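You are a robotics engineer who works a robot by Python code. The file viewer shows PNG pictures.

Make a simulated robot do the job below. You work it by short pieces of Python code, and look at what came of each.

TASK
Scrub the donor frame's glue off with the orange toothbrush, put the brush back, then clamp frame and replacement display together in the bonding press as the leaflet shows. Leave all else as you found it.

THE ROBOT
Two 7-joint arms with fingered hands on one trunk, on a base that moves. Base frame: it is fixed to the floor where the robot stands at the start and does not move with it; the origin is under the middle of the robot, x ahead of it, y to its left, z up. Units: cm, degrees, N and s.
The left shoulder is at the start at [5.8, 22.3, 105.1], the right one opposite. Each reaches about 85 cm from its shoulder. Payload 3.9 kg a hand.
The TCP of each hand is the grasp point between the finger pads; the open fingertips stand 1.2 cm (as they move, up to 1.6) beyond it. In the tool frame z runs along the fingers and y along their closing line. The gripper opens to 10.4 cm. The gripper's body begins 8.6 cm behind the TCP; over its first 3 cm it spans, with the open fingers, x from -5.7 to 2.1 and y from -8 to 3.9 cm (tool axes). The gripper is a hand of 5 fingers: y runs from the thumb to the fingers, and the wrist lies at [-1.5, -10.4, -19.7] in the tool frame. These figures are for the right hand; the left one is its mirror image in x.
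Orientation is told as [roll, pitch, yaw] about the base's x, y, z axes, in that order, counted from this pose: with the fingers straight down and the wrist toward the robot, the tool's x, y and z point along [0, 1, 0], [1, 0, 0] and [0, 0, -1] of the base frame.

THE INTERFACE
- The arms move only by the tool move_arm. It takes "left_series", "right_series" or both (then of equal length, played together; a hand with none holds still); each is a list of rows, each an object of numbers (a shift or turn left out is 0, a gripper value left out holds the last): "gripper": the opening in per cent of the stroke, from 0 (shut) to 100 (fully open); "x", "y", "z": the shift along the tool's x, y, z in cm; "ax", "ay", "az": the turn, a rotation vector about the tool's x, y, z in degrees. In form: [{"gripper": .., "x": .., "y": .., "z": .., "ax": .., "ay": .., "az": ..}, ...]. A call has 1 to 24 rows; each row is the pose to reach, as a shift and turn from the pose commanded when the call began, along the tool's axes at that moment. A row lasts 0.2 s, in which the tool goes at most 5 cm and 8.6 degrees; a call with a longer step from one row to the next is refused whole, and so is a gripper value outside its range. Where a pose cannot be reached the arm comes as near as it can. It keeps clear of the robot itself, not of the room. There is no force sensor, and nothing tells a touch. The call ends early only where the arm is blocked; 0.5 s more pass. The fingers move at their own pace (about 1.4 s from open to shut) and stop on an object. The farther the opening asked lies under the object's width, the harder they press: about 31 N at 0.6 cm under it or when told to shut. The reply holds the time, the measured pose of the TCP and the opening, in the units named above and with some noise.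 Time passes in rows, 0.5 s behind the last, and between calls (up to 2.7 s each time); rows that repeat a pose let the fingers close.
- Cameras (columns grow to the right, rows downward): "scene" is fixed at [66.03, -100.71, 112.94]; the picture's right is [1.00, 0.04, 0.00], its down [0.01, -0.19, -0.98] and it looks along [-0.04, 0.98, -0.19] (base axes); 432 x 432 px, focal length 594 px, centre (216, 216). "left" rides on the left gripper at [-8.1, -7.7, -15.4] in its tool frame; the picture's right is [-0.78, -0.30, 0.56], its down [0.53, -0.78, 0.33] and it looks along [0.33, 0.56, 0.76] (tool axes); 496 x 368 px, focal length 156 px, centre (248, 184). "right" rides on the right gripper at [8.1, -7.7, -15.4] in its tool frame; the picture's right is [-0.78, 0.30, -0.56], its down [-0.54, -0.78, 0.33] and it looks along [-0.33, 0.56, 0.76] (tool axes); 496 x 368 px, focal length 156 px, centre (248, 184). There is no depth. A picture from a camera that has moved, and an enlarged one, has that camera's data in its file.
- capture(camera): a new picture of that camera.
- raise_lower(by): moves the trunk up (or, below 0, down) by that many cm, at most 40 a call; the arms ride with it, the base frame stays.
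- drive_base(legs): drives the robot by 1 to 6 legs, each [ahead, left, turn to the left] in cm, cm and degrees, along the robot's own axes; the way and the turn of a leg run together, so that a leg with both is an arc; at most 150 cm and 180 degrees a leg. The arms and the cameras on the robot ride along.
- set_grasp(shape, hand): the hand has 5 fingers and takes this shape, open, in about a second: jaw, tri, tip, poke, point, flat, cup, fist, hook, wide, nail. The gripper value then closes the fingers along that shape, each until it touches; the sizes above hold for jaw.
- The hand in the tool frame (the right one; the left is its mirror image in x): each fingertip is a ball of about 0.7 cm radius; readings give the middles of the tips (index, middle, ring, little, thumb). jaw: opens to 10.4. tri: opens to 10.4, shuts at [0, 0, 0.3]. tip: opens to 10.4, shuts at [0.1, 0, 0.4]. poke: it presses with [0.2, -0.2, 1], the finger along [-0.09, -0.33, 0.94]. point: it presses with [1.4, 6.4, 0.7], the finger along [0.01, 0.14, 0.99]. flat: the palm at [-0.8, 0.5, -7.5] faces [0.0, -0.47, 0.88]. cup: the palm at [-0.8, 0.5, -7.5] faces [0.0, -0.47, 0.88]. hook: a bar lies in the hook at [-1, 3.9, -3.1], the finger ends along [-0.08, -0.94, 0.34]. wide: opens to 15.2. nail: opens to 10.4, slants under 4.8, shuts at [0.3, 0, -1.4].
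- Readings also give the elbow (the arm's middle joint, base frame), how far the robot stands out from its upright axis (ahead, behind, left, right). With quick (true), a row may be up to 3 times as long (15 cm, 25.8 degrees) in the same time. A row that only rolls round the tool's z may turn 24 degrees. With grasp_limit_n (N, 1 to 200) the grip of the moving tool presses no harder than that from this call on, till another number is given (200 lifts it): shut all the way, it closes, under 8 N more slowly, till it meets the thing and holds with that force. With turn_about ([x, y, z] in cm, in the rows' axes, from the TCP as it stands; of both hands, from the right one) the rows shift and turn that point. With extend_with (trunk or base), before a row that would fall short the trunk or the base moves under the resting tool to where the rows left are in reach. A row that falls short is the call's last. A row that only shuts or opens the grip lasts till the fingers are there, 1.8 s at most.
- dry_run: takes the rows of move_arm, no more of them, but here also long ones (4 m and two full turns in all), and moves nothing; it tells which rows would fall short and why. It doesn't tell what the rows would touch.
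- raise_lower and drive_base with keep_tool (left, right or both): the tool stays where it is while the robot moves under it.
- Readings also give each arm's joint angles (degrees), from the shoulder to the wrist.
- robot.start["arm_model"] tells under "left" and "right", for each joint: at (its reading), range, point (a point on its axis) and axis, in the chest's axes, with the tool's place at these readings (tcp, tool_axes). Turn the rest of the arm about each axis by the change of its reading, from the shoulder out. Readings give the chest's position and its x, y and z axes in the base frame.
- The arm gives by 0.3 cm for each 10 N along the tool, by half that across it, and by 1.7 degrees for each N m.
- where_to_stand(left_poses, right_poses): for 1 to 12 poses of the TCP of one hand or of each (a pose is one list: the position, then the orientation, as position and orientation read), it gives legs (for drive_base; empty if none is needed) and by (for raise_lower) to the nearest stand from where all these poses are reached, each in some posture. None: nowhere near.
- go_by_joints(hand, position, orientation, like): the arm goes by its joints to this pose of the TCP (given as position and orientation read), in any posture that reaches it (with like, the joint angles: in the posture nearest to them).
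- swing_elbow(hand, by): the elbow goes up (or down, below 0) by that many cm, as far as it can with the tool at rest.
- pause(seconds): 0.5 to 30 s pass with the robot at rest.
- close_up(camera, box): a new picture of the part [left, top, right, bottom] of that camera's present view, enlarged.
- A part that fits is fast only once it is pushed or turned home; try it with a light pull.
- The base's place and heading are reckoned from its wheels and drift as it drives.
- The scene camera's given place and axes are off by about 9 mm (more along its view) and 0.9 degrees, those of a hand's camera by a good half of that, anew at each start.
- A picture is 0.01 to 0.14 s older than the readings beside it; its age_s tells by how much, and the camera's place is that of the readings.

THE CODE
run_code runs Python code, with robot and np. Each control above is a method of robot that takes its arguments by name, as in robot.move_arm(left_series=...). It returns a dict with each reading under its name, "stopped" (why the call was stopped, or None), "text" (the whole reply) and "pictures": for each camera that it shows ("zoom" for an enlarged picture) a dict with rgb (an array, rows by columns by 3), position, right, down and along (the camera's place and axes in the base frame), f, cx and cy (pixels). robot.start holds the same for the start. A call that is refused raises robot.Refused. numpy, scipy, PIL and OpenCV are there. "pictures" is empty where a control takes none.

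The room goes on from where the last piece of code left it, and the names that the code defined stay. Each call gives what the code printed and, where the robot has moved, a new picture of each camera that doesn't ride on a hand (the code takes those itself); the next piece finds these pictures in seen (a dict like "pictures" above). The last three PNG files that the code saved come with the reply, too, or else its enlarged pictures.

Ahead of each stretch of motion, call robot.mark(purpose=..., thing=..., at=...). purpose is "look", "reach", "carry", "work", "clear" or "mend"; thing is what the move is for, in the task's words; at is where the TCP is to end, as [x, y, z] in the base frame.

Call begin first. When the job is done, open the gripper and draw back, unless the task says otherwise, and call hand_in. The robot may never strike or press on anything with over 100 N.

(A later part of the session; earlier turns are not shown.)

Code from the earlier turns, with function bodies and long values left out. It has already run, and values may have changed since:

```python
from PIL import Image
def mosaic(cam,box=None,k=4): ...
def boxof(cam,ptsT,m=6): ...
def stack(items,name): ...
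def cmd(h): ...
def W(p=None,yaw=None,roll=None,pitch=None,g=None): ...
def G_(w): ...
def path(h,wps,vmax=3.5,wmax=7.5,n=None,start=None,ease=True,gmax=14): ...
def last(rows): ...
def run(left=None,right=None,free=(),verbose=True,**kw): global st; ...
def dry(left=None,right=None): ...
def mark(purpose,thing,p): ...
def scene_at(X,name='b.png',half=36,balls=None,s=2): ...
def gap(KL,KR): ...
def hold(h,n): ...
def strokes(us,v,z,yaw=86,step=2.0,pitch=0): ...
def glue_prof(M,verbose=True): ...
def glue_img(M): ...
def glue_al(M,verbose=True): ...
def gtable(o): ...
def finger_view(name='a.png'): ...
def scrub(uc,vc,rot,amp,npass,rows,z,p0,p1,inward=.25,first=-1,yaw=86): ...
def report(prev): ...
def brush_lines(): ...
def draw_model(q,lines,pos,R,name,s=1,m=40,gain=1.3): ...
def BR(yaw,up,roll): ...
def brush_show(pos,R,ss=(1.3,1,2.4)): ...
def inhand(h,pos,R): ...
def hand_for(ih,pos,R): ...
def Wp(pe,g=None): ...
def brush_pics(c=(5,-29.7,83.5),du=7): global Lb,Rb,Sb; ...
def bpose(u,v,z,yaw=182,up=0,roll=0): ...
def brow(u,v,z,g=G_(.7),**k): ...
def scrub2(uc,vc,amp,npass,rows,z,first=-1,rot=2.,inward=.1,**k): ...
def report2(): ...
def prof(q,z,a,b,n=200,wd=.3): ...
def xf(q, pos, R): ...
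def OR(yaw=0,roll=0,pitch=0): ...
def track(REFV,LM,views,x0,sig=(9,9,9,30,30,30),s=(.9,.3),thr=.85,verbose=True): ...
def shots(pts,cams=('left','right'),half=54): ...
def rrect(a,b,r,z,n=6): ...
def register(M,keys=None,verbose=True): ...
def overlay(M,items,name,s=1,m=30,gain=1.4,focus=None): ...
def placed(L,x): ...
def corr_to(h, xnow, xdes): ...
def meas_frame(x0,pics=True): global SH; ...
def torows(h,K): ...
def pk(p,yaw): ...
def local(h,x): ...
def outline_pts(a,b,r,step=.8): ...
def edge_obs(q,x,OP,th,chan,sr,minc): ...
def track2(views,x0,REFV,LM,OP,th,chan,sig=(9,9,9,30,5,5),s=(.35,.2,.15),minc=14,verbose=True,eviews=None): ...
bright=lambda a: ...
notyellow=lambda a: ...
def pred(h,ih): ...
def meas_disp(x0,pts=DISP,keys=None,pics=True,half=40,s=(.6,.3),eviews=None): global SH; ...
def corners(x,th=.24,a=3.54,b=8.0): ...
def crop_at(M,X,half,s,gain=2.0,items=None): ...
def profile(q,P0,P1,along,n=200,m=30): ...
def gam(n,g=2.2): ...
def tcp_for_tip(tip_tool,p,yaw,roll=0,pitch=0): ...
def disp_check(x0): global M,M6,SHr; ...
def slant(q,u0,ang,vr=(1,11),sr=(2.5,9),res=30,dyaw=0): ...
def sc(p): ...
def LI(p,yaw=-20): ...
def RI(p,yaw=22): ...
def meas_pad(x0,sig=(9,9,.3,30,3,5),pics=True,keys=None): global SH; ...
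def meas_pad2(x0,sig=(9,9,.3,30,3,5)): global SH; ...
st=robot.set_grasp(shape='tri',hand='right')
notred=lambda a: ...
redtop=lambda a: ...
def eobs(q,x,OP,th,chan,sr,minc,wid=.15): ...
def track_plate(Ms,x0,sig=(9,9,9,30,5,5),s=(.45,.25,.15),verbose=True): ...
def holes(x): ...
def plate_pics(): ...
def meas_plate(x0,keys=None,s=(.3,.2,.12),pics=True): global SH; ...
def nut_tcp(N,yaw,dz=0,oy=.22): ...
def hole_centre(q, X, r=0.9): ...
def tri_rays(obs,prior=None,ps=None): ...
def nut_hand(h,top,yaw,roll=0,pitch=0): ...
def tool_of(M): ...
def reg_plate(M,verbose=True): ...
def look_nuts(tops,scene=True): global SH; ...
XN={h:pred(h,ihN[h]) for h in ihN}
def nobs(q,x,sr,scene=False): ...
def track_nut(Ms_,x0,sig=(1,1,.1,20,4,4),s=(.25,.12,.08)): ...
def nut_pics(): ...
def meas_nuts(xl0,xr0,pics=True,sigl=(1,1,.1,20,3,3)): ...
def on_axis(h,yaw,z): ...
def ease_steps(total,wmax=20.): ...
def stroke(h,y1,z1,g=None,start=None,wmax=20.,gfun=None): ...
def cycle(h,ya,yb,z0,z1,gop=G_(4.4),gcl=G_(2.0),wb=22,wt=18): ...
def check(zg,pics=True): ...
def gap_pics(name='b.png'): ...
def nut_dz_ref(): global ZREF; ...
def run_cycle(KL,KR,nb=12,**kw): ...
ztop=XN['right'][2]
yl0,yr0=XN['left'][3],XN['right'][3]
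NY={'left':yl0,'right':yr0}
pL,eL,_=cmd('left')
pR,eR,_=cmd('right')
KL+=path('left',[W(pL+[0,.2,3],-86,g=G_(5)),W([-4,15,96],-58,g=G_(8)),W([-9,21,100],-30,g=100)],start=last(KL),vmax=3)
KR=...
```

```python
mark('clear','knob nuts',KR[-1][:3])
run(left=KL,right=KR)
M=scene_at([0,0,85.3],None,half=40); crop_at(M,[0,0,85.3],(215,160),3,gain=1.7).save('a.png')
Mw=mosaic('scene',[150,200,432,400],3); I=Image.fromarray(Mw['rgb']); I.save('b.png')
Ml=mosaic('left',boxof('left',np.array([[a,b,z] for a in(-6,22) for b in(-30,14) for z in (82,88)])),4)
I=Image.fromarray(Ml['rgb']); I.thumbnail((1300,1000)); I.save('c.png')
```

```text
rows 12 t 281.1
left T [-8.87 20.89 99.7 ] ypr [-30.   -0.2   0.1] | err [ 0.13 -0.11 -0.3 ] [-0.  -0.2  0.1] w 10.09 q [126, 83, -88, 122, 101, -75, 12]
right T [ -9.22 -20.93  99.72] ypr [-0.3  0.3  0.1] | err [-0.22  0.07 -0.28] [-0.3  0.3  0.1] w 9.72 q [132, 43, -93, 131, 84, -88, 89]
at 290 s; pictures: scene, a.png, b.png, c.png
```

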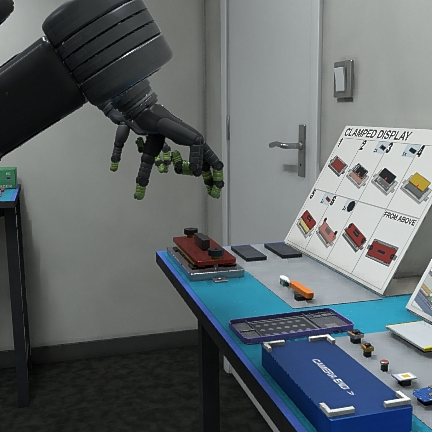

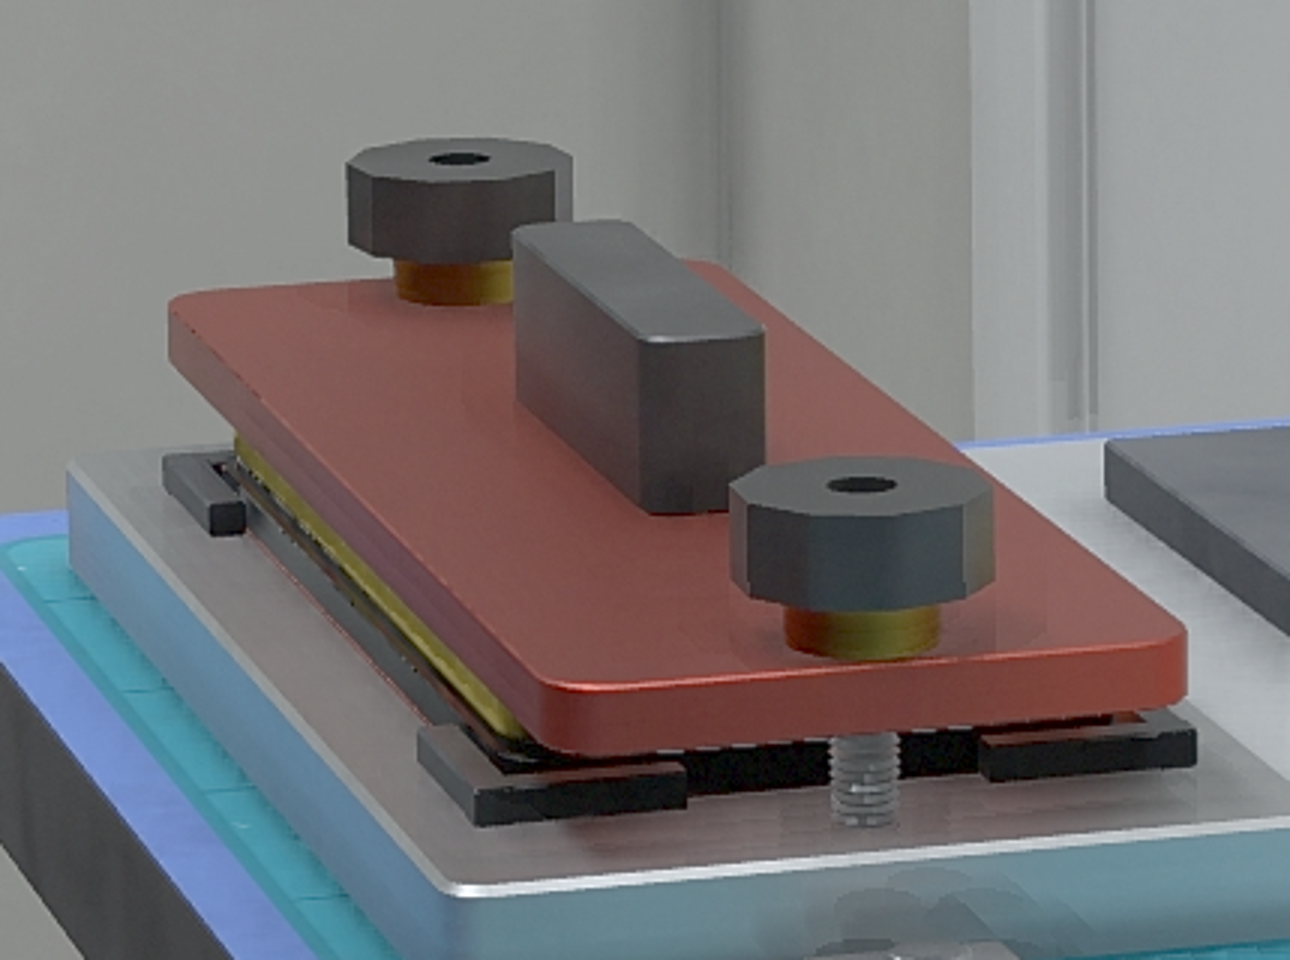

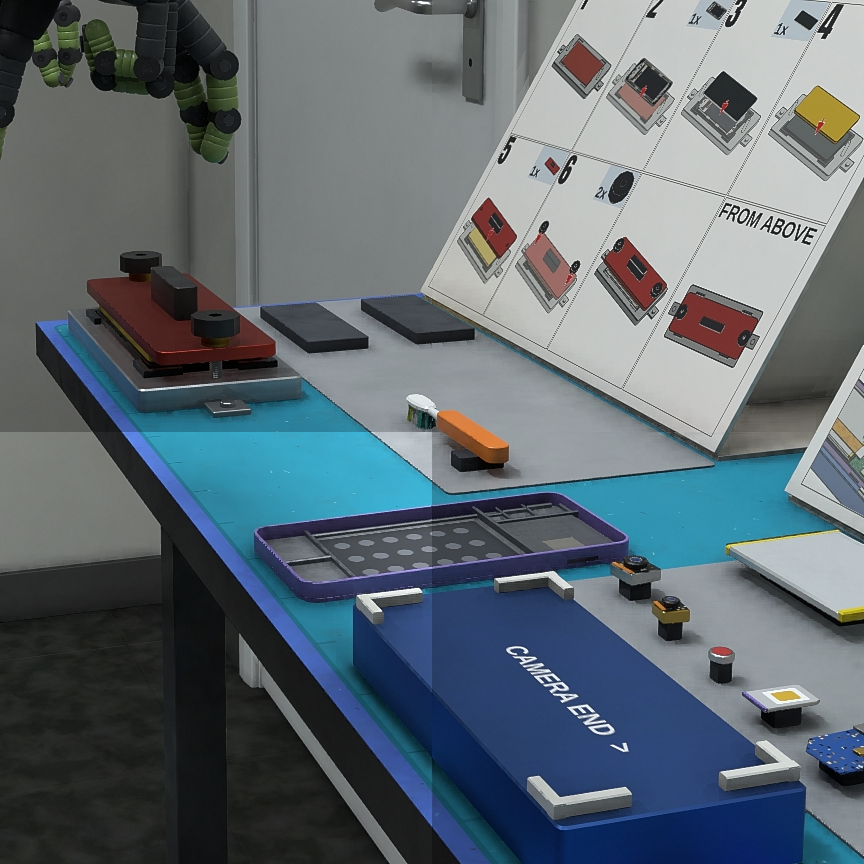

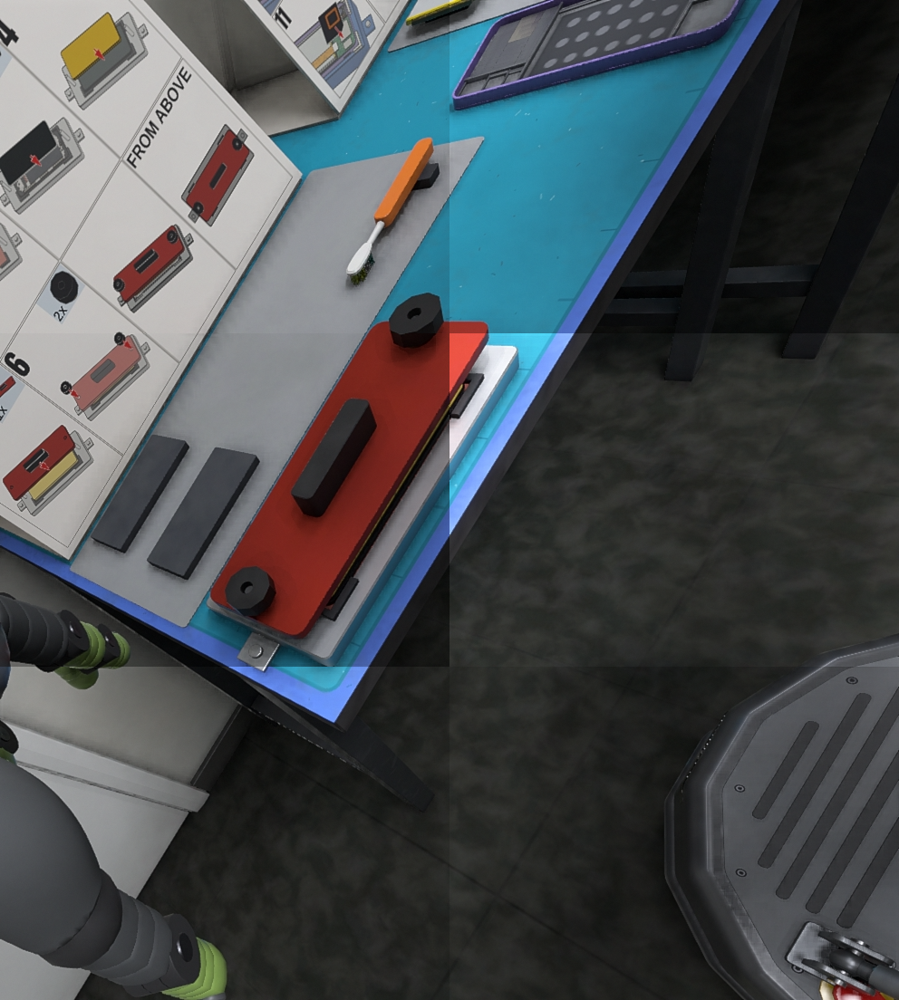

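```python
gap_pics('/tmp/w/g5.bmp'); stack(['/tmp/w/g4.bmp','/tmp/w/g5.bmp'],'a.png')
A=robot.start['pictures']['scene']['rgb']; B=robot.capture(camera='scene')['pictures']['scene']['rgb']
D=np.clip(np.abs(A.astype(int)-B.astype(int)).sum(2)*2,0,255).astype(np.uint8)
o=np.hstack([A,B,np.dstack([D]*3)])[100:]
Image.fromarray(o).resize((int(o.shape[1]*1.2),int(o.shape[0]*1.2))).save('b.png')
```

```text
at 294 s; pictures: a.png, b.png
```

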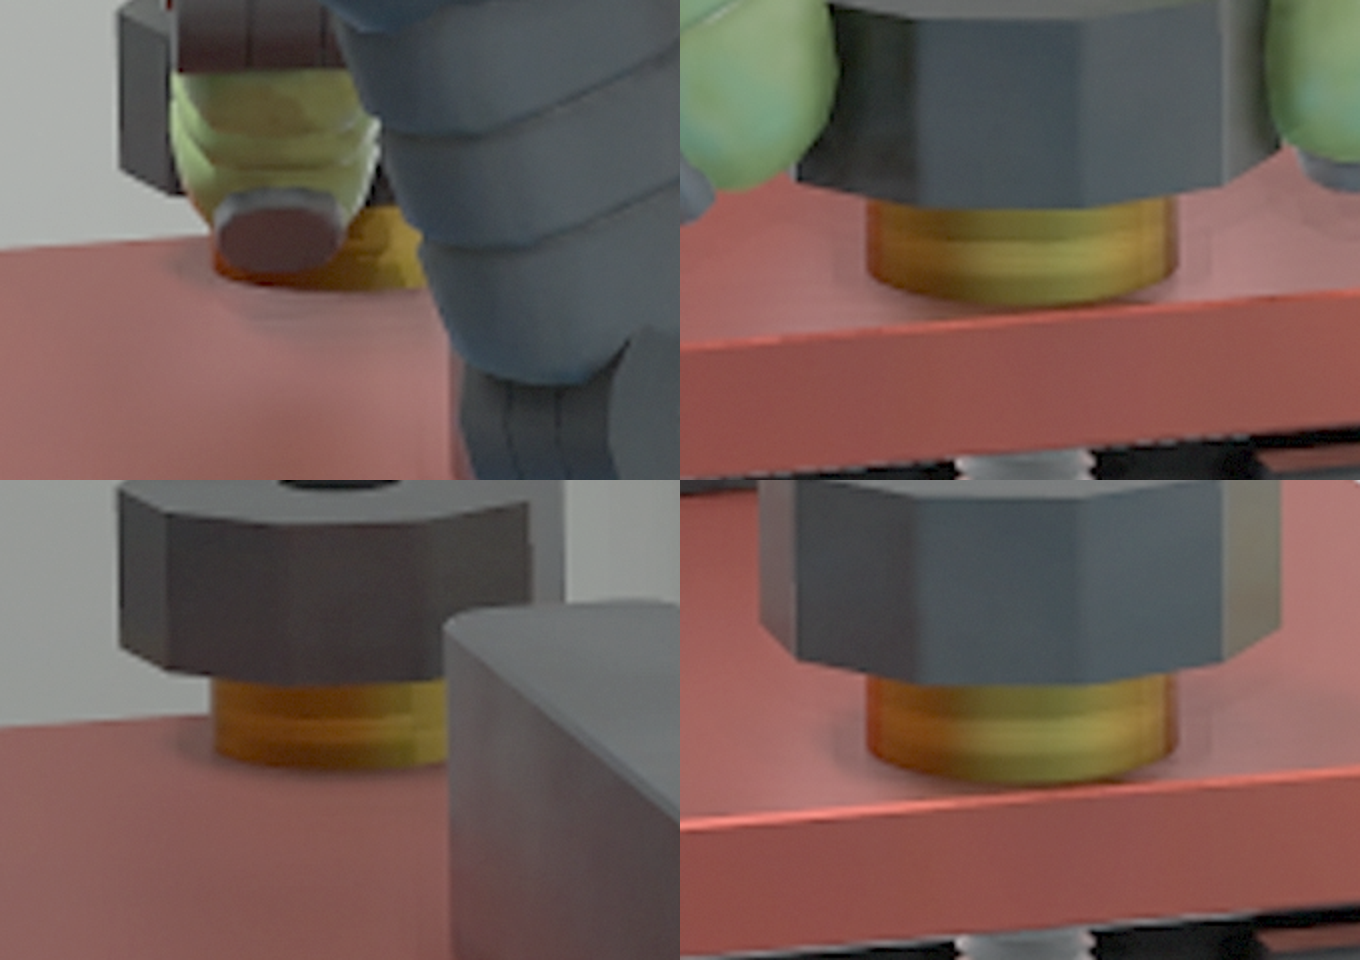

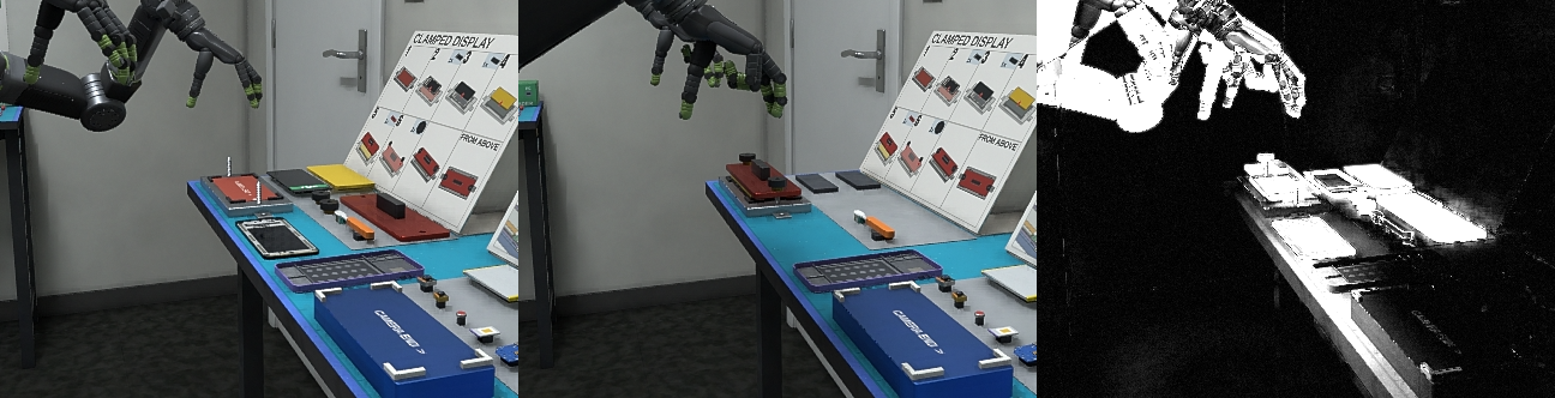

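Request:
hand_in()

```text
Handed in.
```

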